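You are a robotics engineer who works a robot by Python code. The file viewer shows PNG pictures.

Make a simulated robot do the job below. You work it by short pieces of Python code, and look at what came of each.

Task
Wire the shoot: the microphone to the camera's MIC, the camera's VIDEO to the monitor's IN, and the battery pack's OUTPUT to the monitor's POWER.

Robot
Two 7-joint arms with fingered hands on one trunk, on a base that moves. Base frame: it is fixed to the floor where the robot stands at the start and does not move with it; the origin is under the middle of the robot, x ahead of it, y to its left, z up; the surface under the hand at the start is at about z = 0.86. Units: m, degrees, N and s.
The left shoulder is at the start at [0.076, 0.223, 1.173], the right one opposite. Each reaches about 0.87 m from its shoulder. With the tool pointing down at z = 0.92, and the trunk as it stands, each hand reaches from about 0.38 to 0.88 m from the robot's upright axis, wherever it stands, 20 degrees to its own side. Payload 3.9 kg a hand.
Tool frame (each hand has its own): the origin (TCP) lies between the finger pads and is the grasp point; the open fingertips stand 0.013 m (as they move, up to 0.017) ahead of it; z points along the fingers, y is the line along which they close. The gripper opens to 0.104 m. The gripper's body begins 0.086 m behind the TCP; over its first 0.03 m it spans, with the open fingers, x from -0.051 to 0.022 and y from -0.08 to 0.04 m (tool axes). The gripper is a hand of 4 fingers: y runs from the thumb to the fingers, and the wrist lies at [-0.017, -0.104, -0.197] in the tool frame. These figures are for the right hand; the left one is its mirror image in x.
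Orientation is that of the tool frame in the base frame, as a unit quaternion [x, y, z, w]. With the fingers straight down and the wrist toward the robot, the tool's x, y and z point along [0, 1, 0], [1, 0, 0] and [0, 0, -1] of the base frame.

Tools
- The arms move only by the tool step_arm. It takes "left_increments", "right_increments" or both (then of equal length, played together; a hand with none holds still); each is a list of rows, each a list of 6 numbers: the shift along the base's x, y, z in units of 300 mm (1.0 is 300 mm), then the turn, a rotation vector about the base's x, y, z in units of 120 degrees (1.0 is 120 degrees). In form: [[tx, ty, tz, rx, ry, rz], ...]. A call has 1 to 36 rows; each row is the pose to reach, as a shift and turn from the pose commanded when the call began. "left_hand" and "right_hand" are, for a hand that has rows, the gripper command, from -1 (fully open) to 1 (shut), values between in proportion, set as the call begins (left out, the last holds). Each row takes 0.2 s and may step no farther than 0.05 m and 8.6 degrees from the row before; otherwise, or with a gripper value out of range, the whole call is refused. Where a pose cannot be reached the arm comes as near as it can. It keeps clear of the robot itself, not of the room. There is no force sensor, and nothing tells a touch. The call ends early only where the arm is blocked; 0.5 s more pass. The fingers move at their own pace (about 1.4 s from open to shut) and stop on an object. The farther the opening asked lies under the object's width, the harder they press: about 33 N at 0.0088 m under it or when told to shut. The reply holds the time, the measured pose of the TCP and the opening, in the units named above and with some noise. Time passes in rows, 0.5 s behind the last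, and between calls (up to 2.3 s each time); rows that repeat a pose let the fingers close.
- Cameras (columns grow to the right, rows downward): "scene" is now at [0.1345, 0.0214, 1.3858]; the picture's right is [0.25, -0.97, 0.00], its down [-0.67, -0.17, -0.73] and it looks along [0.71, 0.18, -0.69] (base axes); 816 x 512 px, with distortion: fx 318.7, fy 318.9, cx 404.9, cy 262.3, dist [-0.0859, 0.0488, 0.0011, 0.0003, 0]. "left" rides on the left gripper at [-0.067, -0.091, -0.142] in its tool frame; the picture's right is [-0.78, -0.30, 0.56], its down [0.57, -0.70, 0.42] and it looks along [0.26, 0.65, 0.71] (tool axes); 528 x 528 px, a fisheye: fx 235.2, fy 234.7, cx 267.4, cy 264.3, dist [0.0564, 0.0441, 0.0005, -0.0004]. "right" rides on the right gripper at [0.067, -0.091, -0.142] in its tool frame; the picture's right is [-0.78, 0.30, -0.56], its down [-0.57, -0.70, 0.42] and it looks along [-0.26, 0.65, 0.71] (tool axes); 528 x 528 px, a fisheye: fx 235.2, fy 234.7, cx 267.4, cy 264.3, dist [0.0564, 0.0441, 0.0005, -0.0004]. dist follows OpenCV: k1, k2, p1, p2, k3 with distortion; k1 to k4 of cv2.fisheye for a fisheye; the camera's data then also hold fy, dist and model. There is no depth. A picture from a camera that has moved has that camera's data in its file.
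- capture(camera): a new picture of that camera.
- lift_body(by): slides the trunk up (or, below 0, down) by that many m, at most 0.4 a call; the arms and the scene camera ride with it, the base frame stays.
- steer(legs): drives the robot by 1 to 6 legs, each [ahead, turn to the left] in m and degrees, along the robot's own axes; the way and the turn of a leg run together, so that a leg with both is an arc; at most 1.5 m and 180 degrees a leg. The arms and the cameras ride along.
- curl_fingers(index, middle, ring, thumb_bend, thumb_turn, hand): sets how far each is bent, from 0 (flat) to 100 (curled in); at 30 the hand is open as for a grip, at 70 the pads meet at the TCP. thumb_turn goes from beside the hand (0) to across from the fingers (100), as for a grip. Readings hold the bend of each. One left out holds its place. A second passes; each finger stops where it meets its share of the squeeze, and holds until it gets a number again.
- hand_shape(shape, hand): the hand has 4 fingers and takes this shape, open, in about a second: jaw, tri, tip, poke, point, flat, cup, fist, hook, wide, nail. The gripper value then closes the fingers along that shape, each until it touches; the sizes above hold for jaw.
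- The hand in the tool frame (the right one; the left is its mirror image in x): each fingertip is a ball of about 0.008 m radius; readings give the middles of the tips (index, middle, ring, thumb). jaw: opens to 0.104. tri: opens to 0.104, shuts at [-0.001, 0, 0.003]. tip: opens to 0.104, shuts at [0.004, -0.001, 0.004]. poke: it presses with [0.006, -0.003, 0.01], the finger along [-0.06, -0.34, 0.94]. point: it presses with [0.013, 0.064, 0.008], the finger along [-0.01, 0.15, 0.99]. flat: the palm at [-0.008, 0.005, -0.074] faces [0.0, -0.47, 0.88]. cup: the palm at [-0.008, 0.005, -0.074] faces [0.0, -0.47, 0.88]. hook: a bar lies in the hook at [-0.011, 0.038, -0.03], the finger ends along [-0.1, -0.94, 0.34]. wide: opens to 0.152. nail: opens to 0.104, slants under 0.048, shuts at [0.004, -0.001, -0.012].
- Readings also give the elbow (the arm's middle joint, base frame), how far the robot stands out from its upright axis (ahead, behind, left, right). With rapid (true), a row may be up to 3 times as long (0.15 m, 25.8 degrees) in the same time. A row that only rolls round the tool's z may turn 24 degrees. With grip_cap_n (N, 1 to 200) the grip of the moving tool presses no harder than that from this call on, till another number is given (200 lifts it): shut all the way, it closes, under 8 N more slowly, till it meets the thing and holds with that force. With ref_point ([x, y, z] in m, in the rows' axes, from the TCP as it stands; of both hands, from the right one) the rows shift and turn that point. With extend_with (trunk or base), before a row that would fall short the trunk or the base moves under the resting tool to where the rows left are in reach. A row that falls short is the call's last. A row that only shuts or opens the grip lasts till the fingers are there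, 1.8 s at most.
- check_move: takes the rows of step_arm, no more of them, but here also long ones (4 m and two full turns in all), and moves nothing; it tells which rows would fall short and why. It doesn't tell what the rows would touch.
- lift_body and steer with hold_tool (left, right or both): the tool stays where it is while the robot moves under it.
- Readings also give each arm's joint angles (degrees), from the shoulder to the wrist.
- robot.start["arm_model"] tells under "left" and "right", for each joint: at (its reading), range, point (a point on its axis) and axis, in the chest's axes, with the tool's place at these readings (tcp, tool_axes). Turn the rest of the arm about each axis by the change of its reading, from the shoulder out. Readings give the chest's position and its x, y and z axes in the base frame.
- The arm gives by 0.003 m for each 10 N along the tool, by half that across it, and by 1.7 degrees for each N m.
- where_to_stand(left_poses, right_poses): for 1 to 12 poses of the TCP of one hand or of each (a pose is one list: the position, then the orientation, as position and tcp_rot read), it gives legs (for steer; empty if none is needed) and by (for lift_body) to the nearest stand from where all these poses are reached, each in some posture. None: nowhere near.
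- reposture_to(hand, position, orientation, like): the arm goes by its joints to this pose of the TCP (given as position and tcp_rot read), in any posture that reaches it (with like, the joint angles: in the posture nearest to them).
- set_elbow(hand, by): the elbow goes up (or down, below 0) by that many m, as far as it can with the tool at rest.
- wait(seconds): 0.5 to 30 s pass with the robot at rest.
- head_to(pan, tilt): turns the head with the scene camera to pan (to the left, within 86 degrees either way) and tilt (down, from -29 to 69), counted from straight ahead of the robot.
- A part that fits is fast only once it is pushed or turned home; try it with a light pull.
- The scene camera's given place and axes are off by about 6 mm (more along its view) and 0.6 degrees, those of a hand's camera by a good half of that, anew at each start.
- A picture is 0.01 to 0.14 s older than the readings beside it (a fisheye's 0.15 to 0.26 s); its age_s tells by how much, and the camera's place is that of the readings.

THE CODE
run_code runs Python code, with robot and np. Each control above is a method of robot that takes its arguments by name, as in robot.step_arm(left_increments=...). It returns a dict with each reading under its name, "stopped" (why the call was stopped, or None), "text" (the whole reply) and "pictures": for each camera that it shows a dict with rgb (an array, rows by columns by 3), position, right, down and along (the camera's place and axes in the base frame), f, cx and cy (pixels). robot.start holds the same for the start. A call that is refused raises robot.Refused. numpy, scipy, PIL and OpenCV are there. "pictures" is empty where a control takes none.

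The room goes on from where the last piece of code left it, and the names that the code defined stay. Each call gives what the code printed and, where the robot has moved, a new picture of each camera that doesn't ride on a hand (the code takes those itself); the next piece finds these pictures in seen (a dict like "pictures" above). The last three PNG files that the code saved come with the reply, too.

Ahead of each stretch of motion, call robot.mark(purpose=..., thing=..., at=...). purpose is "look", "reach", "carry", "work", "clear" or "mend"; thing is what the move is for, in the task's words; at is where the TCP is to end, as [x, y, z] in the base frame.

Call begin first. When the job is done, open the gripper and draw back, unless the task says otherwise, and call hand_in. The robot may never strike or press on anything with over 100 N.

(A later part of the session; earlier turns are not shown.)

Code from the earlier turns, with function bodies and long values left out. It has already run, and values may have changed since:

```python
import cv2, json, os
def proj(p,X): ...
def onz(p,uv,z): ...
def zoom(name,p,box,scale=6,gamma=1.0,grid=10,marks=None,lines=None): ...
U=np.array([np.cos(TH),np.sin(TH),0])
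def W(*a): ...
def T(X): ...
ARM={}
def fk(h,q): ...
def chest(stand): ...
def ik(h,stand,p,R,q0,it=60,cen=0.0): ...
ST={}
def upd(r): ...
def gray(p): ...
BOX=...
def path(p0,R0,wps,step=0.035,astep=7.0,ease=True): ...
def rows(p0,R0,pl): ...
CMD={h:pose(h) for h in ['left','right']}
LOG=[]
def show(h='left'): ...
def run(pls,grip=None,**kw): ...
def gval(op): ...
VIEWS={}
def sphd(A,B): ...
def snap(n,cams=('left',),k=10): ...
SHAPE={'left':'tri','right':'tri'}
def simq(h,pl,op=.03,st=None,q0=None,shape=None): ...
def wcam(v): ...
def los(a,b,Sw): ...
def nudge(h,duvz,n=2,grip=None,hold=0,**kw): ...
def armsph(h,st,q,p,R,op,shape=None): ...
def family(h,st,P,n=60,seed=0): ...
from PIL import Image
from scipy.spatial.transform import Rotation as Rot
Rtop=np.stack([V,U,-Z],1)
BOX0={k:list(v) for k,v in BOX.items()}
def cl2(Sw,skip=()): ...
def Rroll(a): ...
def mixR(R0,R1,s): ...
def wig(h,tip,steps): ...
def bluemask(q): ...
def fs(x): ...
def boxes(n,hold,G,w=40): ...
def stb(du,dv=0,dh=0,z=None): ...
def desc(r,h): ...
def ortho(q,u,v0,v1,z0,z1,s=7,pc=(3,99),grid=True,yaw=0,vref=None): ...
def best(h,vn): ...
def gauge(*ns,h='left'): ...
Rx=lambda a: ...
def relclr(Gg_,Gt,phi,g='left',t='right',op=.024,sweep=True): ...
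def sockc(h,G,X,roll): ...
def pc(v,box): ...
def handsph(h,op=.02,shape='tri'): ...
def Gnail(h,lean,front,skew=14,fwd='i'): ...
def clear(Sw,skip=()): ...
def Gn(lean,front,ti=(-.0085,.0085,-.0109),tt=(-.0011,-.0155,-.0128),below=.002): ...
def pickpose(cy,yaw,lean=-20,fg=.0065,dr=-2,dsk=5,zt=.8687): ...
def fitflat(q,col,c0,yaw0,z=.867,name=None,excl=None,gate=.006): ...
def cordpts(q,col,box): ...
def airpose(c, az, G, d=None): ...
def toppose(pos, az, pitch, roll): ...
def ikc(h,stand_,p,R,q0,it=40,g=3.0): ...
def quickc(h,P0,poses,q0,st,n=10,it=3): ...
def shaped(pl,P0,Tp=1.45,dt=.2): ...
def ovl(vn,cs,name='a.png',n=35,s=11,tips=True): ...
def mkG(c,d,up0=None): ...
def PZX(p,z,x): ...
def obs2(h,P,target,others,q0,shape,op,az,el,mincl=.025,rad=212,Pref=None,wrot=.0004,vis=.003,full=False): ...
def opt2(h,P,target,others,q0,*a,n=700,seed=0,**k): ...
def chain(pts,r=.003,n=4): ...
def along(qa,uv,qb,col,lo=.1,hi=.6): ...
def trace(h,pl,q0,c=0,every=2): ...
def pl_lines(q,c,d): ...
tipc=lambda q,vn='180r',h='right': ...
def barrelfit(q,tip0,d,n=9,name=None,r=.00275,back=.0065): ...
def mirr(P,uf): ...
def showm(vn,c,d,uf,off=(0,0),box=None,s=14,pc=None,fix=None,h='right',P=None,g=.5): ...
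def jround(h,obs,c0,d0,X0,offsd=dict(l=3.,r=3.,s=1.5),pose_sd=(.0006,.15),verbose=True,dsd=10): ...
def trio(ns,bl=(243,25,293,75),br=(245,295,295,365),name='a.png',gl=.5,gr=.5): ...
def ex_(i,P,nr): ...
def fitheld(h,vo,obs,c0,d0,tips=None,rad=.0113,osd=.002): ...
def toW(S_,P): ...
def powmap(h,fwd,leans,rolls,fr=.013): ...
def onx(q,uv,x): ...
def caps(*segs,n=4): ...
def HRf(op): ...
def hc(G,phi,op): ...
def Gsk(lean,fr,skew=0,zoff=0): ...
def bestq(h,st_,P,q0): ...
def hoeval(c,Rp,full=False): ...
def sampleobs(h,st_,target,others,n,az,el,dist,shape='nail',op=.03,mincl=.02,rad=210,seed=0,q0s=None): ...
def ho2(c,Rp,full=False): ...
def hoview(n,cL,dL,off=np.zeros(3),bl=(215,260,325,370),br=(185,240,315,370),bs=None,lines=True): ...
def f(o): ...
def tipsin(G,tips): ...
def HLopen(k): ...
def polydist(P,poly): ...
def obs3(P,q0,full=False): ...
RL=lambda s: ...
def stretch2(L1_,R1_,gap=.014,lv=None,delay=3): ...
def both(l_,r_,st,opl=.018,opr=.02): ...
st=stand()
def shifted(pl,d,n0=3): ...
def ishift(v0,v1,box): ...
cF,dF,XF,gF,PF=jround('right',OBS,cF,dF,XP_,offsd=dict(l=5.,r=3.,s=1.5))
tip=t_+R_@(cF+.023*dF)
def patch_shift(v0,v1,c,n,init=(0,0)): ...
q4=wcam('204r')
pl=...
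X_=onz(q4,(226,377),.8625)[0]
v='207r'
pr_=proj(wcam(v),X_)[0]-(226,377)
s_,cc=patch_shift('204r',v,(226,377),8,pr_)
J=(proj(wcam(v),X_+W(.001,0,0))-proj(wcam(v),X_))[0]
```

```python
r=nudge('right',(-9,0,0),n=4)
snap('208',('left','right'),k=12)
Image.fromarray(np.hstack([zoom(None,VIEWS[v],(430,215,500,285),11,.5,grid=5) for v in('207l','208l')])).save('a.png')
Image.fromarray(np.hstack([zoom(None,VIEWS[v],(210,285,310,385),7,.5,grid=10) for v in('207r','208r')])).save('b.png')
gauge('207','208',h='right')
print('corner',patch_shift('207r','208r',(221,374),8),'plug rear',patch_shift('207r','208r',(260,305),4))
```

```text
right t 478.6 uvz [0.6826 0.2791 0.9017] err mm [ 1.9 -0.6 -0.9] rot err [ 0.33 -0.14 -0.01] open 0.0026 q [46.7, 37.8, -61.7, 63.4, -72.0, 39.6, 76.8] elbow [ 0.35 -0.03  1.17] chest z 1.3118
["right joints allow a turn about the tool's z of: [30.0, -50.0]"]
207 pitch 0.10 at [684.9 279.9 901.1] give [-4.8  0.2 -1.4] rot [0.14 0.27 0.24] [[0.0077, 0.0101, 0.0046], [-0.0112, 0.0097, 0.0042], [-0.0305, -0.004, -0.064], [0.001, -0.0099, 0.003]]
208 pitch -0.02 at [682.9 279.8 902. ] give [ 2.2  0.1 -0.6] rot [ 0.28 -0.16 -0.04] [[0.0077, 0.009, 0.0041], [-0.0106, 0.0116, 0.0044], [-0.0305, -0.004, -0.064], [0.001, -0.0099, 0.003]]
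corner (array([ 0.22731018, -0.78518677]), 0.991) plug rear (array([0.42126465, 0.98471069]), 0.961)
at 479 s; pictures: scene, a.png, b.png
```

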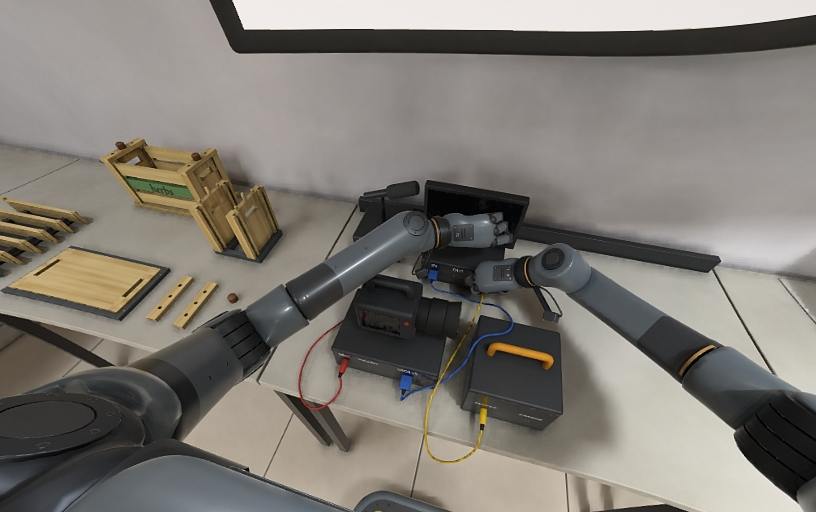

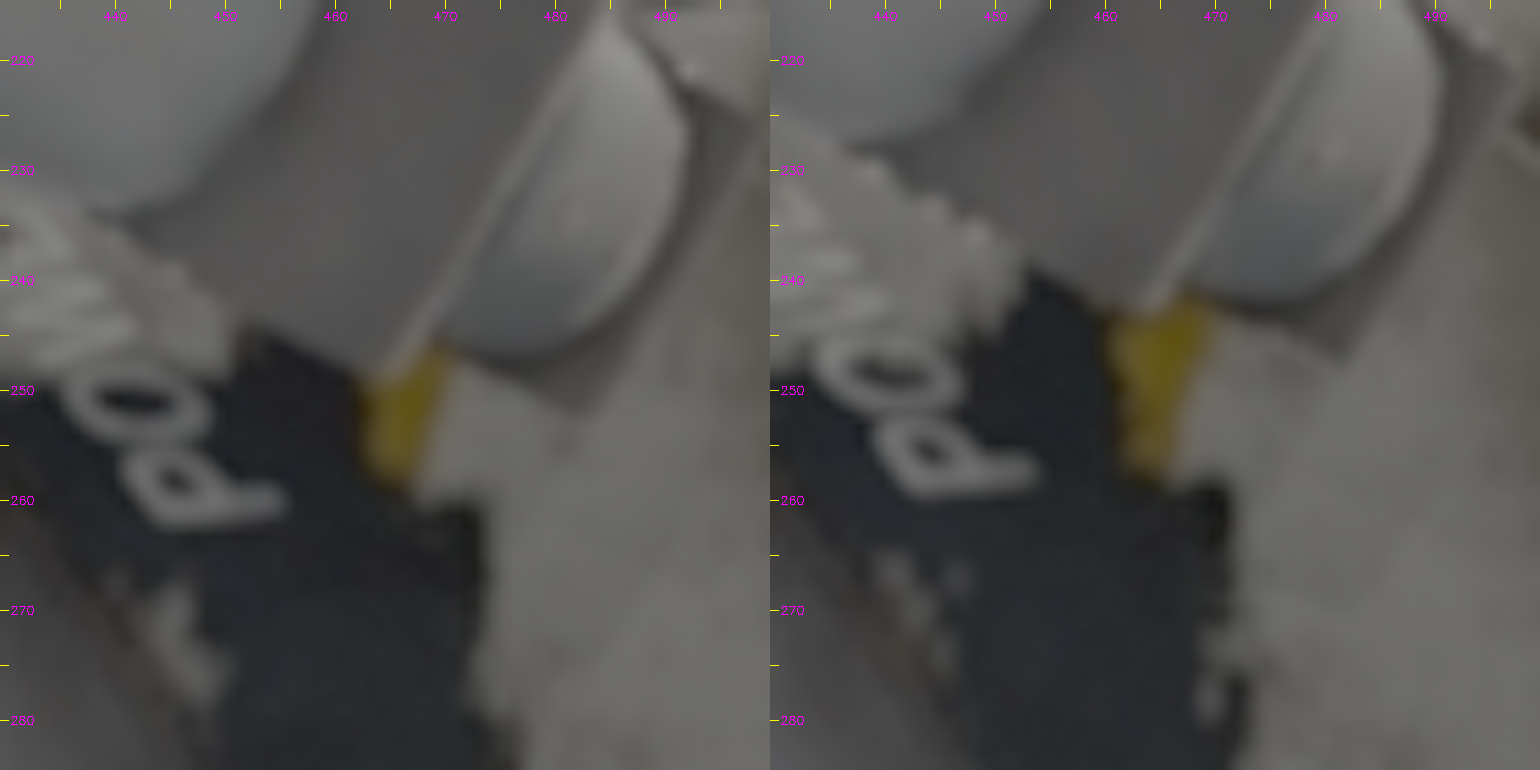

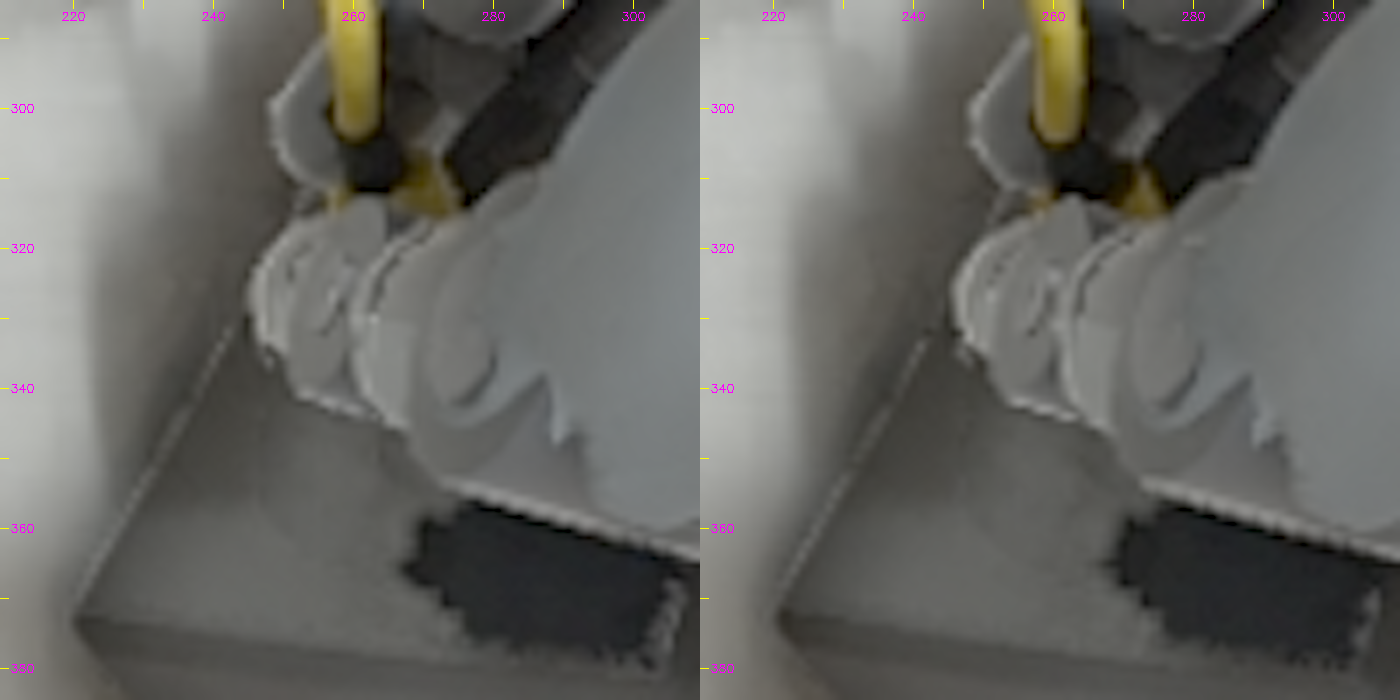

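```python
r=nudge('right',(-2.5,0,0),n=2)
snap('209',('left','right'),k=12)
gauge('208','209',h='right')
print('corner',patch_shift('208r','209r',(221,374),8),'plug rear',patch_shift('208r','209r',(260,305),4))
Image.fromarray(np.hstack([zoom(None,VIEWS[v],(430,215,500,285),11,.5,grid=5) for v in('208l','209l')])).save('a.png')
```

```text
right t 479.5 uvz [0.6815 0.2786 0.9022] err mm [ 3.3 -1.1 -0.4] rot err [ 0.16 -0.29 -0.17] open 0.0018 q [46.5, 38.1, -61.8, 64.1, -72.2, 39.2, 77.2] elbow [ 0.35 -0.03  1.17] chest z 1.3113
["right joints allow a turn about the tool's z of: [30.0, -50.0]"]
208 pitch -0.02 at [682.9 279.8 902. ] give [ 2.2  0.1 -0.6] rot [ 0.28 -0.16 -0.04] [[0.0077, 0.009, 0.0041], [-0.0106, 0.0116, 0.0044], [-0.0305, -0.004, -0.064], [0.001, -0.0099, 0.003]]
209 pitch -0.06 at [681.6 279.1 901.8] give [ 3.4 -0.6 -0.8] rot [ 0.17 -0.27 -0.22] [[0.0069, 0.0092, 0.0046], [-0.0106, 0.0116, 0.0044], [-0.0305, -0.004, -0.064], [-0.0006, -0.0103, 0.0031]]
corner (array([0.75642395, 0.21865845]), 0.997) plug rear (array([-0.04406738,  1.47714233]), 0.963)
at 479 s; pictures: scene, a.png
```

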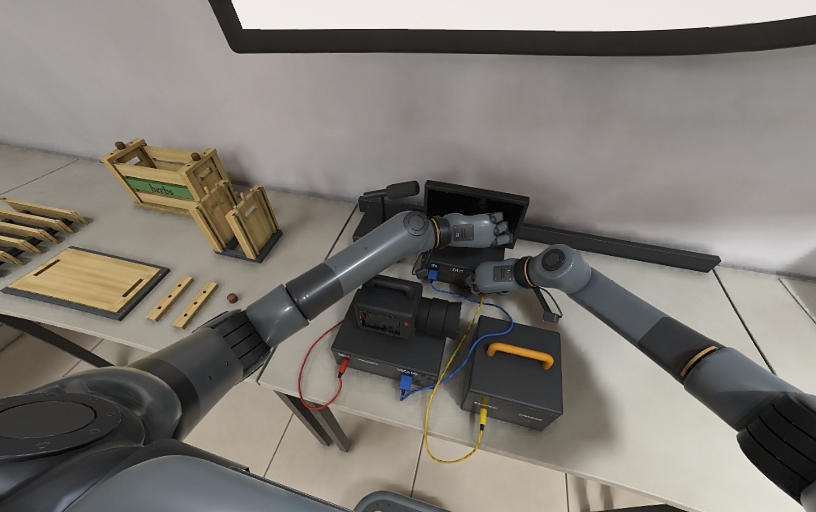

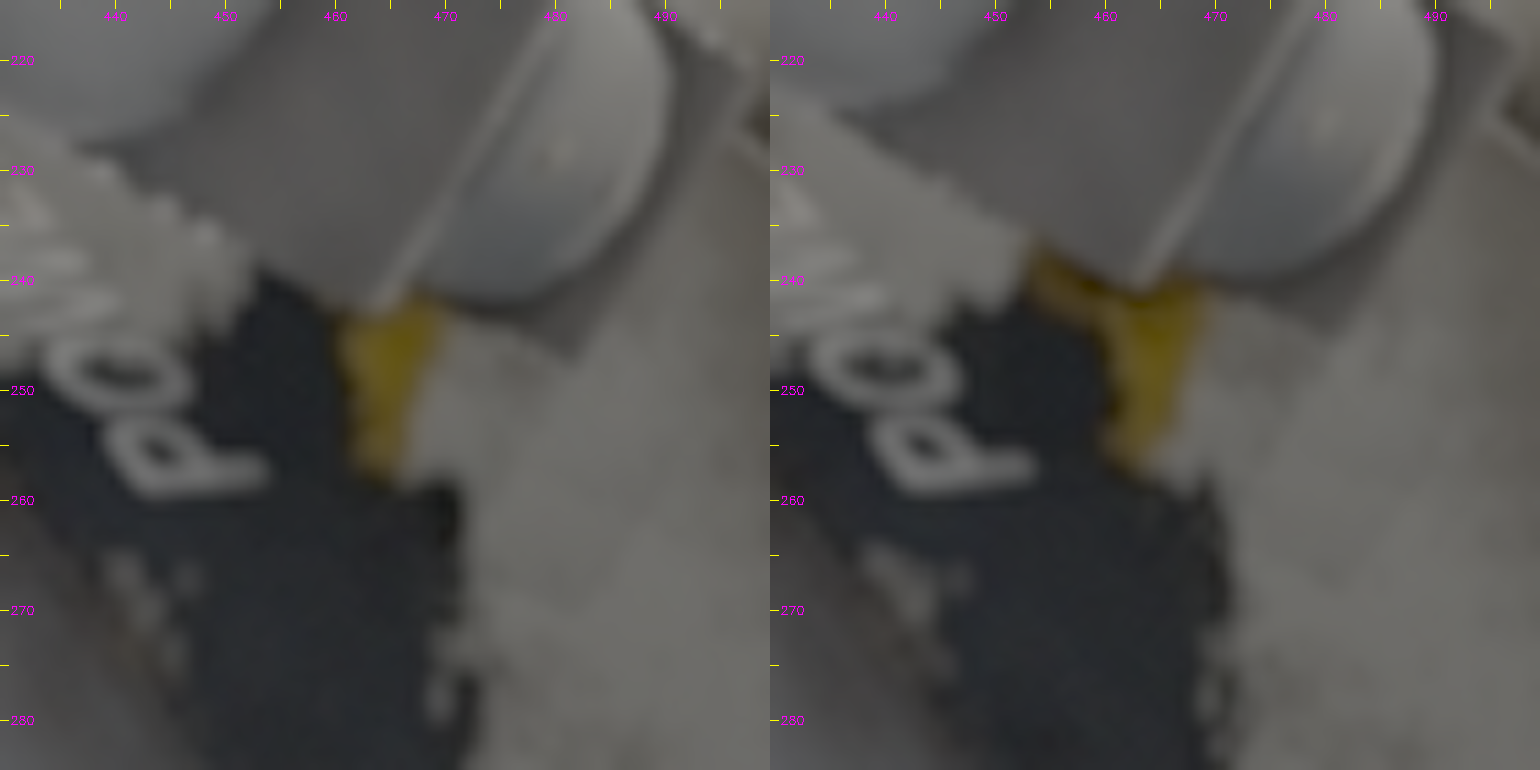

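```python
for i,L_ in enumerate(LOG):
    try:
        pl_,pr_=T(L_['left_position']),T(L_['right_position'])
    except Exception as ex:
        print(L_.keys());break
    if 1.07<pl_[2]<1.11 and 1.07<pr_[2]<1.11 and pl_[0]>.66 and pr_[0]>.66:
        print(i,round(L_['time_s'],1),pl_.round(4),pr_.round(4),np.round(L_['left_joint angles']),np.round(L_['right_joint angles']),T([*L_['robot x, y, heading'][:2],0])[:2].round(3),L_['robot x, y, heading'][2],L_['chest position'][2],L_['left_opening'],L_['right_opening'])
print(BOX['screen'],BOX['mon'],BOX0['screen'],BOX0['mon'])
Image.fromarray(np.hstack([zoom(None,VIEWS['209r'],(100,100,400,400),2,.6,grid=50),zoom(None,VIEWS['209l'],(228,0,528,300),2,.6,grid=50)])).save('a.png')
```

```text
75 226.6 [0.6936 0.4207 1.0805] [0.6941 0.2552 1.0831] [ 54.  61. -59. 113.  47. -61.  75.] [  76.   59.  -73.   93. -112.   52. -117.] [0.069 0.321] -15.1 1.3033 0.0472 0.0418
76 228.7 [0.6933 0.4212 1.08  ] [0.6958 0.2548 1.0817] [ 54.  61. -59. 113.  47. -61.  74.] [  76.   59.  -73.   93. -113.   51. -117.] [0.069 0.321] -15.1 1.3033 0.0148 0.0165
77 231.1 [0.6918 0.421  1.0965] [0.6954 0.2552 1.0992] [ 55.  62. -58. 115.  49. -63.  74.] [  77.   60.  -72.   94. -111.   53. -118.] [0.069 0.321] -15.1 1.3032 0.0137 0.0152
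78 234.3 [0.7884 0.4236 1.0804] [0.7891 0.2568 1.0846] [ 62.  50. -60.  90.  54. -57.  62.] [  77.   47.  -71.   67. -104.   49. -135.] [0.069 0.321] -15.0 1.3028 0.0134 0.0151
[0.7775, 0.7985, 0.226, 0.449, 0.955, 1.1] [0.711, 0.865, 0.237, 0.44, 0.861, 0.933] [0.6825, 0.7035, 0.226, 0.449, 0.955, 1.1] [0.616, 0.77, 0.237, 0.44, 0.861, 0.933]
at 479 s; pictures: a.png
```

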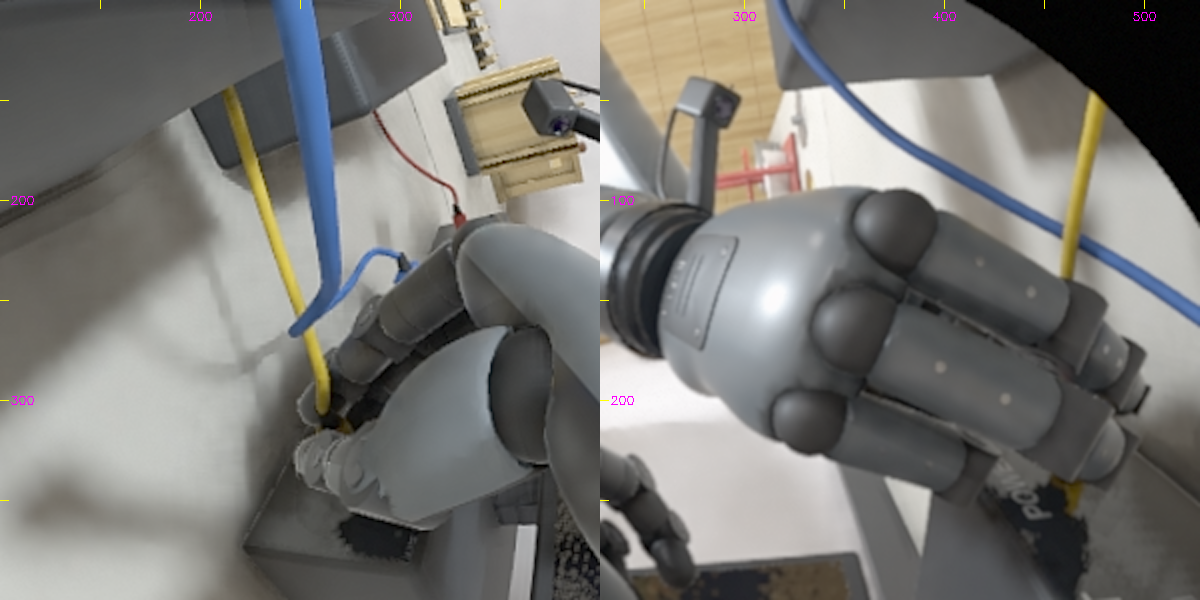

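```python
print(T(Rtop.T).round(2))
for h in('left','right'): print(h,[j['range'] for j in robot.start['arm_model'][h]['joints']] if 'joints' in robot.start['arm_model'][h] else robot.start['arm_model'][h].keys())
print('right now',T(CMD['right'][1].T).round(2));print('left now',T(CMD['left'][1].T).round(2))
```

```text
[[-0.  1.  0.]
 [ 1. -0.  0.]
 [ 0.  0. -1.]]
left dict_keys(['at', 'range', 'point', 'axis', 'slides', 'tcp', 'tool_axes'])
right dict_keys(['at', 'range', 'point', 'axis', 'slides', 'tcp', 'tool_axes'])
right now [[-0.88 -0.14 -0.45]
 [-0.17  0.99  0.02]
 [ 0.44  0.1  -0.89]]
left now [[ 0.46  0.22  0.86]
 [-0.26 -0.9   0.36]
 [ 0.85 -0.39 -0.36]]
at 479 s; pictures: none, as the robot has not moved
```

```python
print(ARM['right']['rng'].T,ARM['left']['rng'].T)
p,R=CMD['right'];RgR=Rroll(15);RgL=Rroll(-15)
PR=(W(.789,.256,1.082),RgR);PL=(W(.789,.420,1.082),RgL)
pre=lambda P,d=.05:(P[0]-P[1][:,2]*d,P[1])
up=(W(.675,.279,.965),R)
pl=path(*up,[(W(.69,.265,1.07),mixR(R,RgR,.4)),(W(.745,.245,1.145),mixR(R,RgR,.85)),pre(PR,.055),PR],step=.03,astep=6)
q0=ik('right',st,*up,ST['right_joint angles'])[0]
trace('right',pl,q0)
print([s.round().tolist() for s in family('right',st,PR,40)][:14])
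```

```text
[[ -66.  -23. -147.    2. -164. -115. -172.]
 [ 170.  147.  147.  144.  164.  115.  172.]] [[ -66.  -23. -147.    2. -164. -115. -172.]
 [ 170.  147.  147.  144.  164.  115.  172.]]
0 [0.68 0.28 0.97] [ 52.  46. -62.  75. -75.  41.  91.] e 0.000 elb [ 0.36 -0.06  1.21] wr [0.62 0.16 1.15]
2 [0.68 0.27 1.  ] [ 54.  50. -63.  80. -77.  38. 108.] e 0.000 elb [ 0.36 -0.07  1.23] wr [0.61 0.16 1.18]
4 [0.68 0.27 1.03] [ 58.  53. -64.  83. -80.  36. 125.] e 0.000 elb [ 0.36 -0.08  1.25] wr [0.61 0.15 1.21]
6 [0.69 0.27 1.06] [ 63.  56. -67.  85. -83.  35. 143.] e 0.000 elb [ 0.37 -0.09  1.27] wr [0.61 0.15 1.23]
8 [0.69 0.26 1.08] [ 72.  60. -76.  86. -84.  32. 161.] e 0.000 elb [ 0.37 -0.09  1.31] wr [0.6  0.16 1.26]
10 [0.7  0.26 1.11] [  96.   61. -106.   87.  -66.   20.  171.] e 0.000 elb [ 0.38 -0.06  1.4 ] wr [0.61 0.16 1.28]
12 [0.72 0.25 1.13] [ 113.   56. -128.   87.  -43.   13.  171.] e 0.000 elb [ 0.38 -0.03  1.46] wr [0.62 0.16 1.31]
14 [0.73 0.25 1.14] [ 121.   50. -140.   87.  -25.   11.  171.] e 0.000 elb [0.37 0.   1.49] wr [0.63 0.16 1.32]
16 [0.76 0.24 1.14] [ 122.   44. -146.   82.  -10.   12.  171.] e 0.006 elb [0.38 0.03 1.49] wr [0.66 0.16 1.32]
18 [0.79 0.24 1.13] [ 116.   41. -146.   74.    1.   14.  171.] e 0.027 elb [0.4  0.04 1.46] wr [0.69 0.15 1.31]
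20 [0.79 0.25 1.09] [ 113.   37. -146.   73.    2.    9.  171.] e 0.021 elb [0.41 0.05 1.44] wr [0.69 0.17 1.27]
21 [0.79 0.26 1.08] [ 112.   36. -146.   73.    3.    9.  171.] e 0.020 elb [0.41 0.05 1.44] wr [0.69 0.17 1.26]
[[61.0, 35.0, -39.0, 63.0, -127.0, 61.0, -145.0], [95.0, 44.0, -107.0, 62.0, -75.0, 32.0, -138.0], [51.0, -15.0, 13.0, 70.0, -8.0, -77.0, 14.0], [86.0, 47.0, -93.0, 84.0, 66.0, -40.0, 76.0], [69.0, 41.0, -57.0, 62.0, -114.0, 54.0, -141.0], [104.0, 41.0, -124.0, 63.0, -57.0, 24.0, -144.0], [74.0, 45.0, -76.0, 83.0, 59.0, -49.0, 69.0], [74.0, 43.0, -67.0, 62.0, -106.0, 49.0, -139.0], [51.0, 22.0, -32.0, 78.0, 32.0, -72.0, 45.0], [48.0, 9.0, -17.0, 75.0, 19.0, -76.0, 35.0], [51.0, 23.0, -33.0, 78.0, 33.0, -71.0, 46.0], [59.0, 32.0, -34.0, 63.0, -130.0, 63.0, -147.0], [62.0, 35.0, -41.0, 63.0, -125.0, 60.0, -145.0], [51.0, 20.0, -13.0, 66.0, -149.0, 71.0, -157.0]]
at 479 s; pictures: none, as the robot has not moved
```

```python
for a_ in(30,45,60,75,90):
    P=(W(.789,.250,1.075),Rroll(a_));F=family('right',st,P,50)
    F=[s for s in F if s[5]>0];F.sort(key=lambda s:s[2])
    print(a_,T(P[1][:,2]).round(2),[s.round().astype(int).tolist() for s in F[::max(1,len(F)//5)]])
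for a_ in(-15,-30,-45,-60):
    P=(W(.789,.425,1.078),Rroll(a_));F=family('left',st,P,50);F.sort(key=lambda s:(s[5]>0,s[2]))
    print(a_,[s.round().astype(int).tolist() for s in F[::max(1,len(F)//8)]])
print(ST['left_joint angles'])
```

```text
30 [-0.    0.5  -0.87] [[102, 45, -133, 76, 14, 6, 155], [82, 50, -94, 63, -65, 25, -152], [76, 49, -83, 62, -76, 30, -149], [67, 46, -65, 62, -90, 38, -148], [60, 42, -50, 62, -102, 45, -149], [52, 35, -32, 62, -116, 53, -152], [47, 24, -13, 63, -131, 61, -158]]
45 [-0.    0.71 -0.71] [[87, 52, -113, 77, 29, 8, 134], [80, 52, -105, 71, -3, 12, 160], [56, 45, -56, 60, -74, 33, -162], [54, 42, -49, 59, -81, 36, -161], [51, 40, -42, 59, -87, 39, -161], [47, 35, -30, 59, -98, 45, -161], [42, 22, -8, 60, -118, 55, -166]]
60 [ 0.    0.87 -0.5 ] [[87, 50, -117, 79, 72, 20, 101], [82, 52, -110, 78, 61, 17, 106], [72, 52, -97, 74, 33, 15, 126], [68, 51, -91, 71, 18, 16, 137], [59, 48, -75, 63, -16, 21, 161], [50, -14, 56, 61, -154, 74, 167]]
75 [ 0.    0.97 -0.26] [[80, 47, -115, 72, 73, 34, 106], [71, 49, -102, 71, 59, 29, 111], [68, 49, -96, 70, 51, 27, 115], [57, 46, -78, 64, 22, 25, 133], [43, 33, -42, 52, -37, 35, 163]]
90 [-0.  1. -0.] [[74, 41, -114, 63, 77, 49, 111], [64, 42, -96, 61, 59, 41, 117], [61, 42, -92, 60, 54, 40, 118], [58, 41, -85, 59, 46, 39, 122], [41, 26, -40, 44, -20, 42, 152], [40, 20, -25, 41, -39, 46, 157]]
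-15 [[85, 54, -94, 87, 67, -38, 72], [50, 34, -38, 83, 41, -67, 48], [47, 27, -29, 81, 35, -71, 42], [44, 13, -14, 79, 21, -77, 31], [46, -1, 2, 76, 7, -80, 19], [99, 49, -118, 65, -62, 26, -147], [72, 50, -69, 65, -102, 47, -142], [59, 42, -42, 65, -120, 58, -148], [51, 32, -21, 67, -136, 67, -155]]
-30 [[112, 42, -135, 79, 159, -7, 19], [82, 58, -93, 87, 77, -24, 69], [43, 29, -24, 83, 46, -63, 42], [41, 14, -8, 80, 33, -72, 31], [56, -18, 38, 74, -4, -79, 1], [76, 55, -87, 65, -67, 28, -156], [64, 52, -62, 64, -87, 39, -152], [50, 40, -31, 64, -111, 53, -155]]
-45 [[106, 43, -137, 64, -140, -23, -34], [103, 46, -129, 66, -153, -20, -27], [76, 59, -88, 84, 102, -15, 49], [39, 31, -21, 82, 60, -54, 39], [38, 15, -4, 80, 46, -66, 29], [55, -16, 43, 74, 10, -80, 1], [52, 48, -49, 61, -75, 36, -166], [48, 44, -39, 60, -84, 41, -165], [43, 35, -21, 60, -100, 50, -166]]
-60 [[96, 46, -128, 58, -131, -33, -41], [92, 49, -119, 60, -143, -30, -37], [91, 50, -116, 60, -146, -29, -35], [57, 55, -60, 78, 119, -22, 25], [41, 41, -30, 79, 88, -38, 34], [36, 30, -16, 78, 75, -48, 31], [45, -7, 32, 74, 36, -76, 10], [85, 55, -117, 78, 62, 23, 108], [66, 56, -91, 71, 16, 20, 139]]
[32.9, 26.5, -33.9, 86.8, 98.3, -23.3, -116.5]
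at 479 s; pictures: none, as the robot has not moved
```

```python
def fkw(h,q,st_=None):
    c,Rc=chest(st_ or st);t,Rr,pts,axs=fk(h,q);return Rc@t+c,Rc@Rr
def jsim(h,q0,q1,op=.03,n=16,other=None,show=True):
    w={};dm=9;out=[]
    for s in np.linspace(0,1,n+1):
        q=q0+s*(q1-q0);p,R=fkw(h,q);S_=armsph(h,st,q,p,R,op,'tri');out.append((p,R))
        for k,(d,j) in cl2(S_).items():
            if d<w.get(k,(9,))[0]: w[k]=(round(float(d),3),round(s,2),j)
        if other is not None: dm=min(dm,sphd(S_,other))
    if show: print(np.array([T(o[0]) for o in out[::2]]).round(3).tolist())
    print({k:v for k,v in w.items() if v[0]<.05},'other %.3f'%dm);return out
R=CMD['right'][1]
U1=(W(.678,.279,.985),R);q1=ik('right',st,*U1,ST['right_joint angles'])[0]
PRp=pre(PR,.06);PLp=pre(PL,.06)
qL=ik('left',st,*PLp,[55,45,-50,88,50,-60,58])[0];SLp=armsph('left',st,qL,*PLp,.104,'tri');print('left pre',qL.round())
for U2 in [(W(.675,.268,1.05),mixR(R,RgR,.3)),(W(.68,.26,1.11),mixR(R,RgR,.4))]:
    q2=q1
    for P in path(*U1,[U2]): q2=ik('right',st,*P,q2)[0]
    print('U2',T(U2[0]),q2.round())
    for seed in([74,45,-76,83,59,-49,69],[86,47,-93,84,66,-40,76],[77,47,-71,67,-104,49,-135]):
        q3=ik('right',st,*PRp,seed)[0];print(' ->',q3.round());jsim('right',q2,q3,.045,other=SLp)
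```

```text
left pre [ 61.  46. -48.  86.  55. -65.  54.]
U2 [0.675 0.268 1.05 ] [ 60.  56. -65.  87. -83.  35. 137.]
 -> [ 78.  50. -73.  86.  65. -54.  65.]
[[0.675, 0.268, 1.05], [0.695, 0.315, 1.119], [0.726, 0.335, 1.186], [0.765, 0.331, 1.237], [0.804, 0.31, 1.261], [0.833, 0.282, 1.257], [0.844, 0.258, 1.228], [0.83, 0.243, 1.184], [0.789, 0.24, 1.14]]
{'screen': (0.031, np.float64(1.0), 10)} other 0.048
 -> [ 91.  52. -91.  87.  73. -44.  70.]
[[0.675, 0.268, 1.05], [0.688, 0.316, 1.112], [0.713, 0.341, 1.172], [0.747, 0.345, 1.217], [0.785, 0.331, 1.241], [0.815, 0.308, 1.239], [0.83, 0.281, 1.216], [0.822, 0.257, 1.179], [0.789, 0.24, 1.14]]
{'screen': (0.031, np.float64(1.0), 10)} other 0.043
 -> [  80.   48.  -70.   64.  -99.   52. -140.]
[[0.675, 0.268, 1.05], [0.712, 0.249, 1.06], [0.748, 0.242, 1.081], [0.775, 0.246, 1.106], [0.79, 0.258, 1.128], [0.794, 0.27, 1.141], [0.791, 0.274, 1.143], [0.787, 0.264, 1.141], [0.789, 0.24, 1.14]]
{'screen': (-0.01, np.float64(0.5), 1)} other 0.093
U2 [0.68 0.26 1.11] [ 70.  62. -70.  90. -82.  36. 154.]
 -> [ 78.  50. -73.  86.  65. -54.  65.]
[[0.68, 0.26, 1.11], [0.692, 0.312, 1.172], [0.718, 0.337, 1.234], [0.755, 0.335, 1.281], [0.796, 0.315, 1.302], [0.829, 0.286, 1.291], [0.844, 0.259, 1.252], [0.831, 0.243, 1.196], [0.789, 0.24, 1.14]]
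{'screen': (0.031, np.float64(1.0), 10), 'cabinet': (0.037, np.float64(0.56), 30)} other 0.028
 -> [ 91.  52. -91.  87.  73. -44.  70.]
[[0.68, 0.26, 1.11], [0.685, 0.312, 1.165], [0.706, 0.34, 1.219], [0.74, 0.345, 1.261], [0.779, 0.332, 1.279], [0.813, 0.308, 1.271], [0.831, 0.28, 1.238], [0.824, 0.256, 1.19], [0.789, 0.24, 1.14]]
{'screen': (0.031, np.float64(1.0), 10), 'cabinet': (0.04, np.float64(0.56), 30)} other 0.025
 -> [  80.   48.  -70.   64.  -99.   52. -140.]
[[0.68, 0.26, 1.11], [0.716, 0.239, 1.114], [0.752, 0.229, 1.129], [0.78, 0.233, 1.149], [0.796, 0.246, 1.165], [0.8, 0.262, 1.171], [0.796, 0.269, 1.165], [0.79, 0.262, 1.152], [0.789, 0.24, 1.14]]
{'screen': (0.011, np.float64(0.38), 0)} other 0.093
at 479 s; pictures: none, as the robot has not moved
```

```python
SLnow=armsph('left',st,np.array(ST['left_joint angles']),*CMD['left'],.018)
q=np.array(ST['right_joint angles'])
for u_,z_ in[(.681,.9026),(.680,.92),(.678,.935),(.674,.95),(.672,.965),(.672,.985)]:
    q=ik('right',st,W(u_,.279,z_),R,q)[0];S_=armsph('right',st,q,W(u_,.279,z_),R,.03,'tri');print(u_,z_,'L-R %.3f'%sphd(S_,SLnow),{k:round(float(v[0]),3) for k,v in cl2(S_).items() if v[0]<.04},'LOS %.3f'%los(wcam('209l')['position'],XF-.01*U,S_))
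RL=CMD['left'][1]
lp=path(*CMD['left'],[(W(.745,.315,1.10),mixR(RL,RgL,.08)),(W(.745,.37,1.155),mixR(RL,RgL,.4)),(W(.775,.42,1.16),mixR(RL,RgL,.8)),PLp],step=.03,astep=7)
trace('left',lp,ST['left_joint angles']);SLs,_=simq('left',lp,.018,st)
for i,s_ in enumerate(SLs): print(i,{k:round(float(v[0]),3) for k,v in cl2(s_).items() if v[0]<.035},end='; ')
print(robot.check_move(left_increments=rows(*CMD['left'],lp))['text'])
```

```text
0.681 0.9026 L-R 0.028 {'bat': 0.013, 'mon': 0.014, 'table': 0.028} LOS -0.005
0.68 0.92 L-R 0.018 {'bat': 0.029, 'mon': 0.015} LOS -0.002
0.678 0.935 L-R 0.008 {'mon': 0.018} LOS 0.009
0.674 0.95 L-R -0.003 {'mon': 0.027} LOS 0.021
0.672 0.965 L-R -0.010 {'mon': 0.037} LOS 0.030
0.672 0.985 L-R -0.009 {} LOS 0.044
0 [0.75 0.29 1.05] [  33.   30.  -37.   91.   94.  -20. -107.] e 0.000 elb [0.32 0.65 1.11] wr [0.62 0.46 1.1 ]
2 [0.75 0.31 1.1 ] [ 32.  35. -37. 101.  66. -18. -70.] e 0.000 elb [0.31 0.68 1.12] wr [0.6  0.48 1.15]
4 [0.74 0.34 1.13] [ 26.  27. -27. 106.  45. -31. -48.] e 0.000 elb [0.29 0.65 1.09] wr [0.59 0.48 1.19]
6 [0.74 0.36 1.15] [ 26.  20. -21. 108.  34. -42. -33.] e 0.000 elb [0.29 0.62 1.08] wr [0.58 0.49 1.23]
8 [0.75 0.37 1.16] [ 28.  16. -18. 108.  26. -52. -21.] e 0.000 elb [0.3  0.6  1.08] wr [0.58 0.49 1.26]
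10 [0.75 0.39 1.16] [ 31.  13. -15. 105.  21. -61. -10.] e 0.000 elb [0.32 0.58 1.08] wr [0.59 0.49 1.28]
12 [0.76 0.4  1.16] [ 35.  10. -11. 100.  18. -69.  -0.] e 0.000 elb [0.33 0.56 1.1 ] wr [0.61 0.49 1.3 ]
14 [0.77 0.42 1.16] [ 41.   9.  -8.  94.  17. -76.   9.] e 0.000 elb [0.35 0.55 1.11] wr [0.63 0.49 1.32]
16 [0.78 0.43 1.15] [ 46.   8.  -5.  87.  16. -82.  17.] e 0.000 elb [0.37 0.54 1.13] wr [0.66 0.5  1.33]
18 [0.79 0.43 1.14] [ 49.   7.  -3.  80.  15. -86.  23.] e 0.000 elb [0.38 0.54 1.15] wr [0.68 0.5  1.33]
19 [0.79 0.44 1.14] [ 50.   7.  -3.  79.  15. -86.  25.] e 0.000 elb [0.38 0.54 1.15] wr [0.68 0.5  1.33]
left 20 rows err 0.0001 margin 29 q [ 50.   7.  -3.  79.  15. -86.  25.] elbow [0.38 0.54 1.15] {'screen': (0.021, 0, 6)}
0 {'camhandle': 0.026, 'screen': 0.021}; 1 {'screen': 0.027}; 2 {'cambody': 0.029, 'screen': 0.033}; 3 {'cambody': 0.034}; 4 {}; 5 {}; 6 {}; 7 {}; 8 {}; 9 {}; 10 {}; 11 {}; 12 {}; 13 {}; 14 {}; 15 {}; 16 {}; 17 {}; 18 {}; 19 {}; every row is in reach
left fingertips at the last pose, as now bent (base frame): [[0.888, 0.218, 1.152], [0.876, 0.25, 1.18], [0.877, 0.271, 1.184], [0.858, 0.234, 1.152]]
at 479 s; pictures: scene
```

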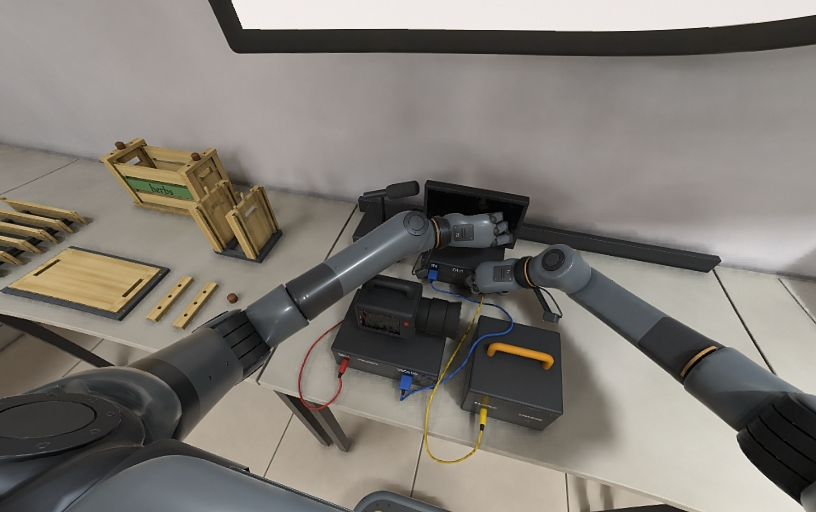

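```python
p,R=CMD['right'];P0=(p+W(.0028,0,0),R);P1=(W(.662,.2755,.940),R)
pl=[P0]*3+path(*P0,[P1],step=.012)
SR_,_=simq('right',pl,.03,st);print([round(float(sphd(s_,SLnow)),3) for s_ in SR_],los(wcam('209l')['position'],XF-.01*U,SR_[-1]))
assert min(sphd(s_,SLnow) for s_ in SR_)>.012
robot.mark(purpose='clear',thing="yellow lead's plug in the monitor's POWER",at=[float(x) for x in P1[0]])
r=run({'right':pl},{'right':gval(.03)})
snap('210',('scene','left','right'),k=16)
Image.fromarray(np.hstack([zoom(None,VIEWS['210l'],(430,170,510,285),8,.5,grid=10),zoom(None,VIEWS['210r'],(220,300,300,415),8,.5,grid=10)])).save('a.png')
```

```text
right 9 rows err 0.0001 margin 61 q [ 48.  45. -63.  75. -75.  40.  86.] elbow [ 0.35 -0.06  1.19] {'bat': (0.013, 2, 27), 'mon': (0.014, 0, 10)}
[0.028, 0.028, 0.028, 0.027, 0.025, 0.021, 0.016, 0.013, 0.012] 0.01760197842859226
right t 481.7 uvz [0.6638 0.2744 0.9392] err mm [ 1.8 -1.1 -0.8] rot err [ 0.14 -0.18 -0.17] open 0.0319 q [47.8, 44.7, -62.3, 74.0, -74.2, 39.6, 84.9] elbow [ 0.35 -0.06  1.19] chest z 1.3107
["right joints allow a turn about the tool's z of: [30.0, -270.0]"]
at 482 s; pictures: scene, a.png
```

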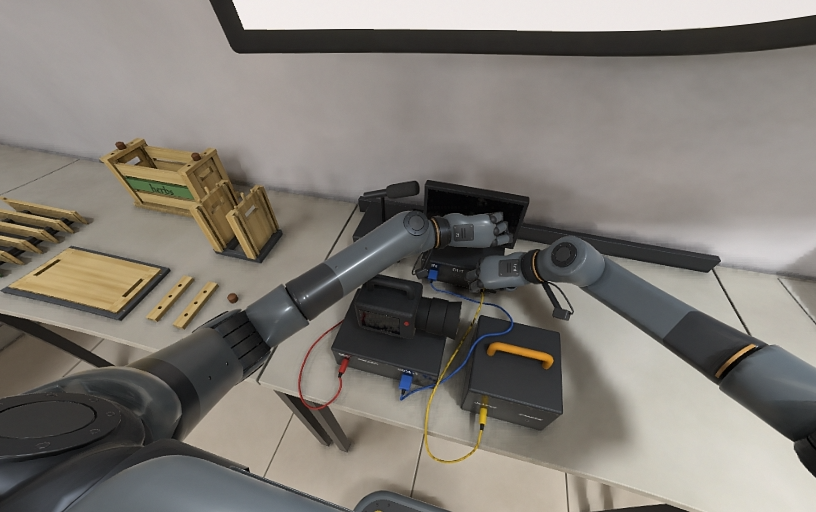

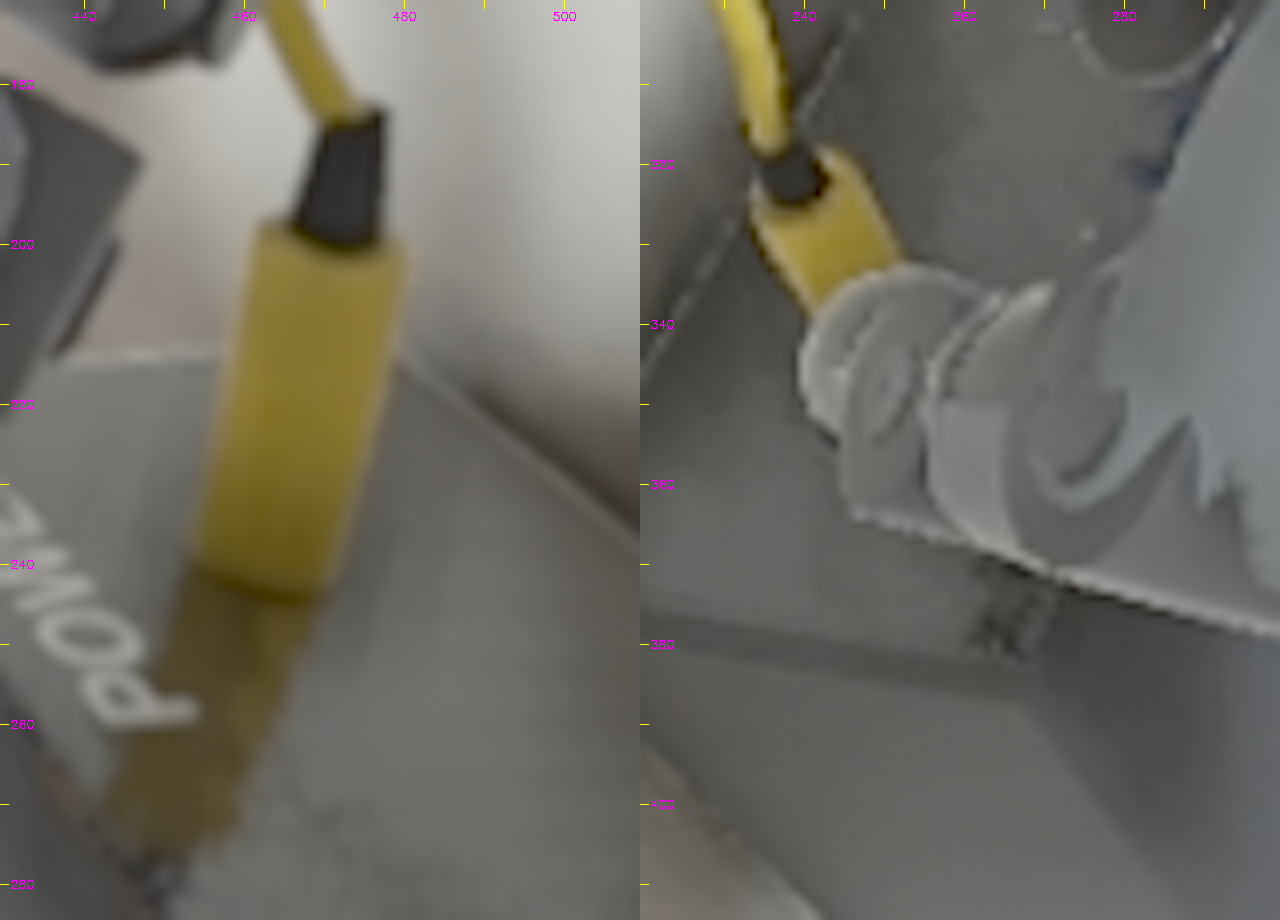

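```python
R=CMD['right'][1];U2=(W(.672,.266,1.05),mixR(R,RgR,.3))
rp=[CMD['right']]*3+path(*CMD['right'],[(W(.660,.272,.99),mixR(R,RgR,.05)),U2],step=.012,astep=4)
n=max(len(lp),len(rp));print(len(lp),len(rp))
l4=lp+[lp[-1]]*(n-len(lp));r4=rp+[rp[-1]]*(n-len(rp))
SL,SR=both(l4,r4,st,.018,.03)
print(robot.check_move(left_increments=rows(*CMD['left'],l4),right_increments=rows(*CMD['right'],r4))['text'])
```

```text
20 16
left 20 rows err 0.0001 margin 29 q [ 50.   7.  -3.  79.  15. -86.  25.] elbow [0.38 0.54 1.15] {'screen': (0.021, 0, 6)}
right 20 rows err 0.0001 margin 35 q [ 59.  57. -65.  88. -83.  35. 137.] elbow [ 0.36 -0.09  1.26] {}
L-R [0.024, 0.048, 0.071, 0.086, 0.098, 0.107, 0.111, 0.113, 0.114, 0.116, 0.121, 0.126, 0.133, 0.136, 0.14, 0.144, 0.148, 0.149, 0.15, 0.15]
every row is in reach
left fingertips at the last pose, as now bent (base frame): [[0.888, 0.218, 1.152], [0.876, 0.25, 1.18], [0.877, 0.271, 1.184], [0.858, 0.234, 1.152]]
right fingertips at the last pose, as now bent (base frame): [[0.725, 0.115, 1.047], [0.741, 0.103, 1.052], [0.721, 0.069, 1.108], [0.706, 0.071, 1.043]]
at 482 s; pictures: scene
```

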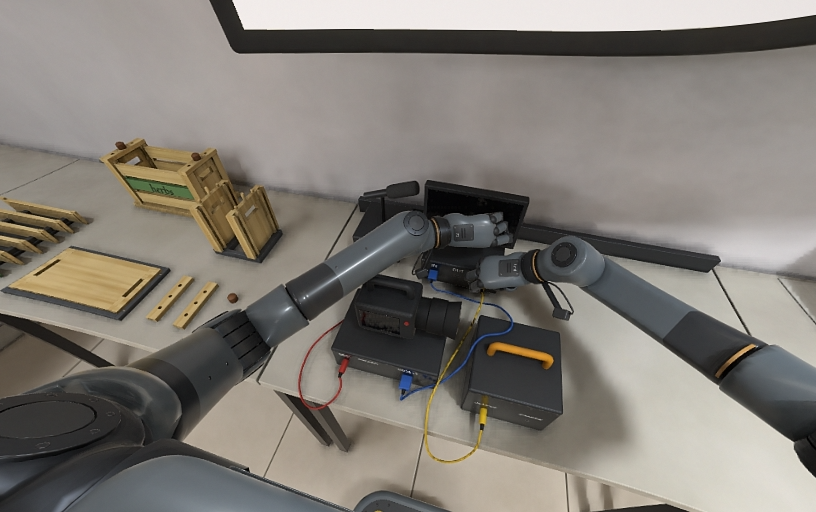

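```python
rp=rp[2:];r4=rp+[rp[-1]]*(n-len(rp))
robot.mark(purpose='reach',thing="monitor (to set it back toward its place)",at=[float(x) for x in PLp[0]])
r=run({'left':l4,'right':r4},{'right':gval(.045)})
snap('211',('scene','left','right'))
Image.fromarray(np.hstack([VIEWS['211l']['rgb'],VIEWS['211r']['rgb']])).resize((1584,792)).save('a.png')
q2=np.array(ST['right_joint angles']);SLp=armsph('left',st,np.array(ST['left_joint angles']),*PLp,.018,'nail')
q3=ik('right',st,*PRp,[74,45,-76,83,59,-49,69])[0];print(q3.round());_=jsim('right',q2,q3,.045,other=SLp)
```

```text
left t 486.0 uvz [0.7909 0.4371 1.1394] err mm [ 1.9  1.6 -0.6] rot err [-0.31  0.    0.28] open 0.0185 q [49.7, 13.0, -8.9, 79.8, 21.9, -84.5, 29.3] elbow [0.38 0.57 1.16] chest z 1.3109
right t 486.0 uvz [0.6731 0.2647 1.0497] err mm [ 1.1 -1.3 -0.3] rot err [-0.02 -0.03 -0.05] open 0.0444 q [59.1, 56.7, -64.5, 87.1, -83.1, 35.5, 136.3] elbow [ 0.35 -0.09  1.26] chest z 1.3109
["left joints allow a turn about the tool's z of: [80.0, -80.0]", "right joints allow a turn about the tool's z of: [20.0, -360.0]"]
[ 78.  50. -73.  86.  65. -54.  65.]
[[0.674, 0.265, 1.051], [0.694, 0.313, 1.12], [0.725, 0.333, 1.187], [0.764, 0.329, 1.238], [0.803, 0.309, 1.262], [0.833, 0.281, 1.258], [0.844, 0.257, 1.228], [0.83, 0.243, 1.184], [0.789, 0.24, 1.14]]
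{'screen': (0.031, np.float64(1.0), 10)} other 0.049
at 486 s; pictures: scene, a.png
```

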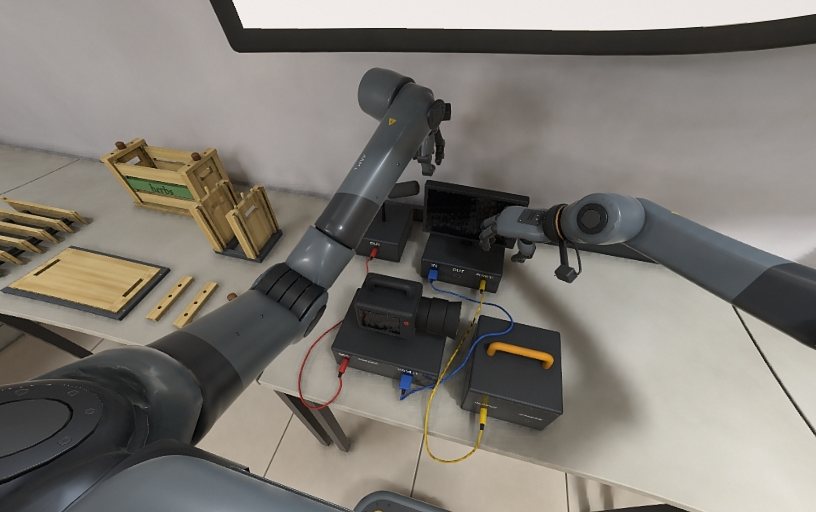

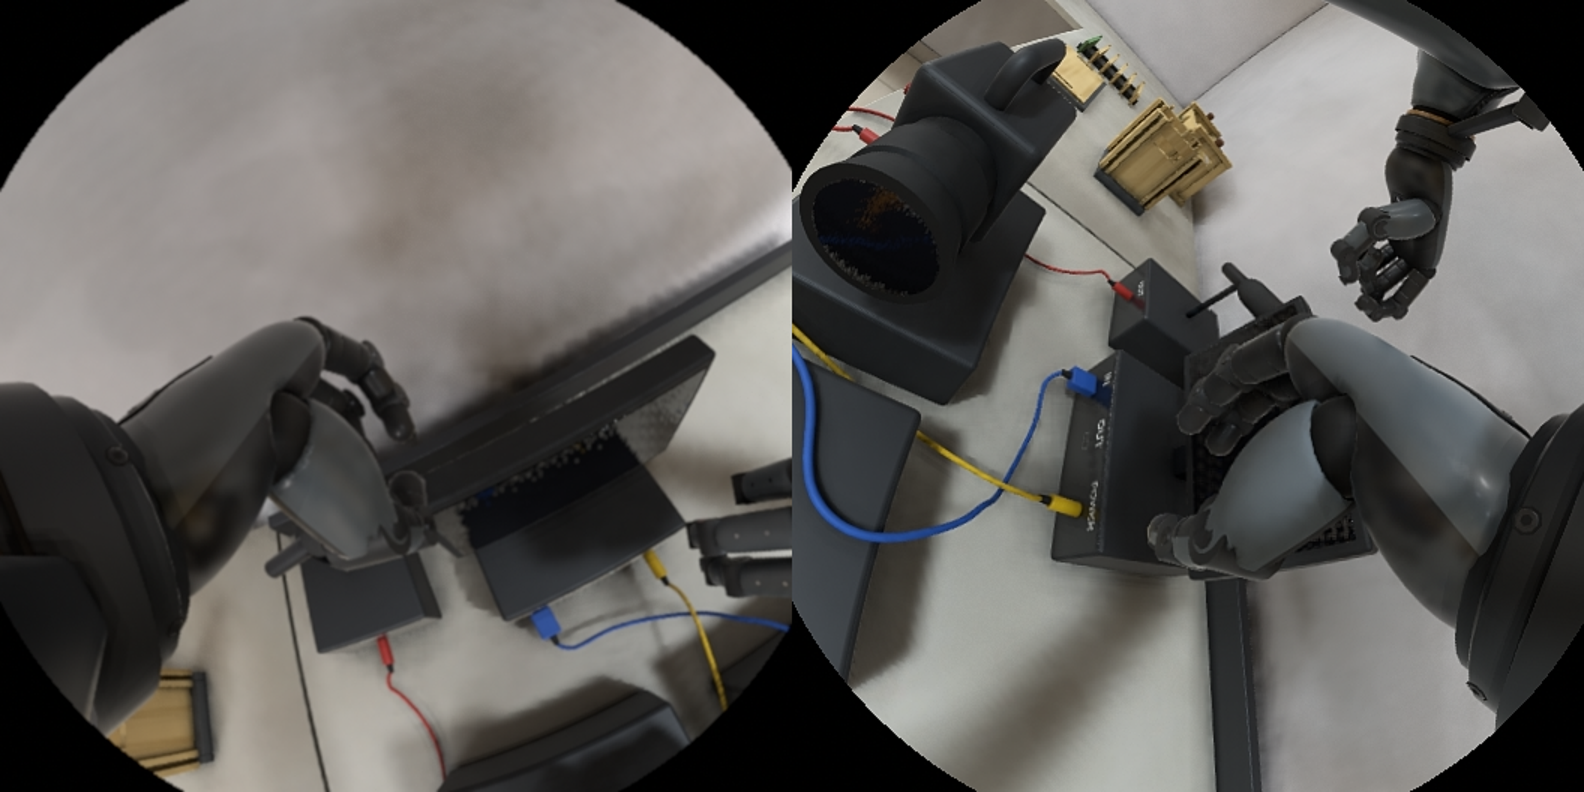

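```python
print(BOX['wall'],BOX['rail'])
robot.mark(purpose='reach',thing="monitor (to set it back toward its place)",at=[float(x) for x in PRp[0]])
r=upd(robot.reposture_to(hand='right',position=[float(x) for x in PRp[0]],orientation=[float(x) for x in Rot.from_matrix(PRp[1]).as_quat()],like=[float(x) for x in q3]))
CMD['right']=PRp;show('right');print(r['stopped'])
r=upd(robot.hand_shape(shape='tri',hand='left'));SHAPE['left']='tri';show('left')
snap('212',('scene','left','right'))
Image.fromarray(np.hstack([VIEWS['212l']['rgb'],VIEWS['212r']['rgb']])).resize((1584,792)).save('a.png')
```

```text
[0.96, 1.1, -1.5, 1.5, 0, 2] [0.922, 0.96, -0.36, 0.68, 0.87, 0.92]
right t 489.7 uvz [0.7882 0.2401 1.14  ] err mm [-0.8 -0.3  0. ] rot err [-0.03  0.16 -0.02] open 0.0443 q [76.1, 48.6, -70.5, 85.4, 63.6, -55.2, 64.2] elbow [ 0.4  -0.04  1.32] chest z 1.3148
None
left t 490.6 uvz [0.7898 0.4365 1.1388] err mm [ 0.8  1.  -1.2] rot err [-0.22 -0.09  0.13] open 0.0945 q [49.2, 12.9, -9.1, 79.9, 21.7, -84.0, 29.3] elbow [0.39 0.56 1.16] chest z 1.3149
at 491 s; pictures: scene, a.png
```

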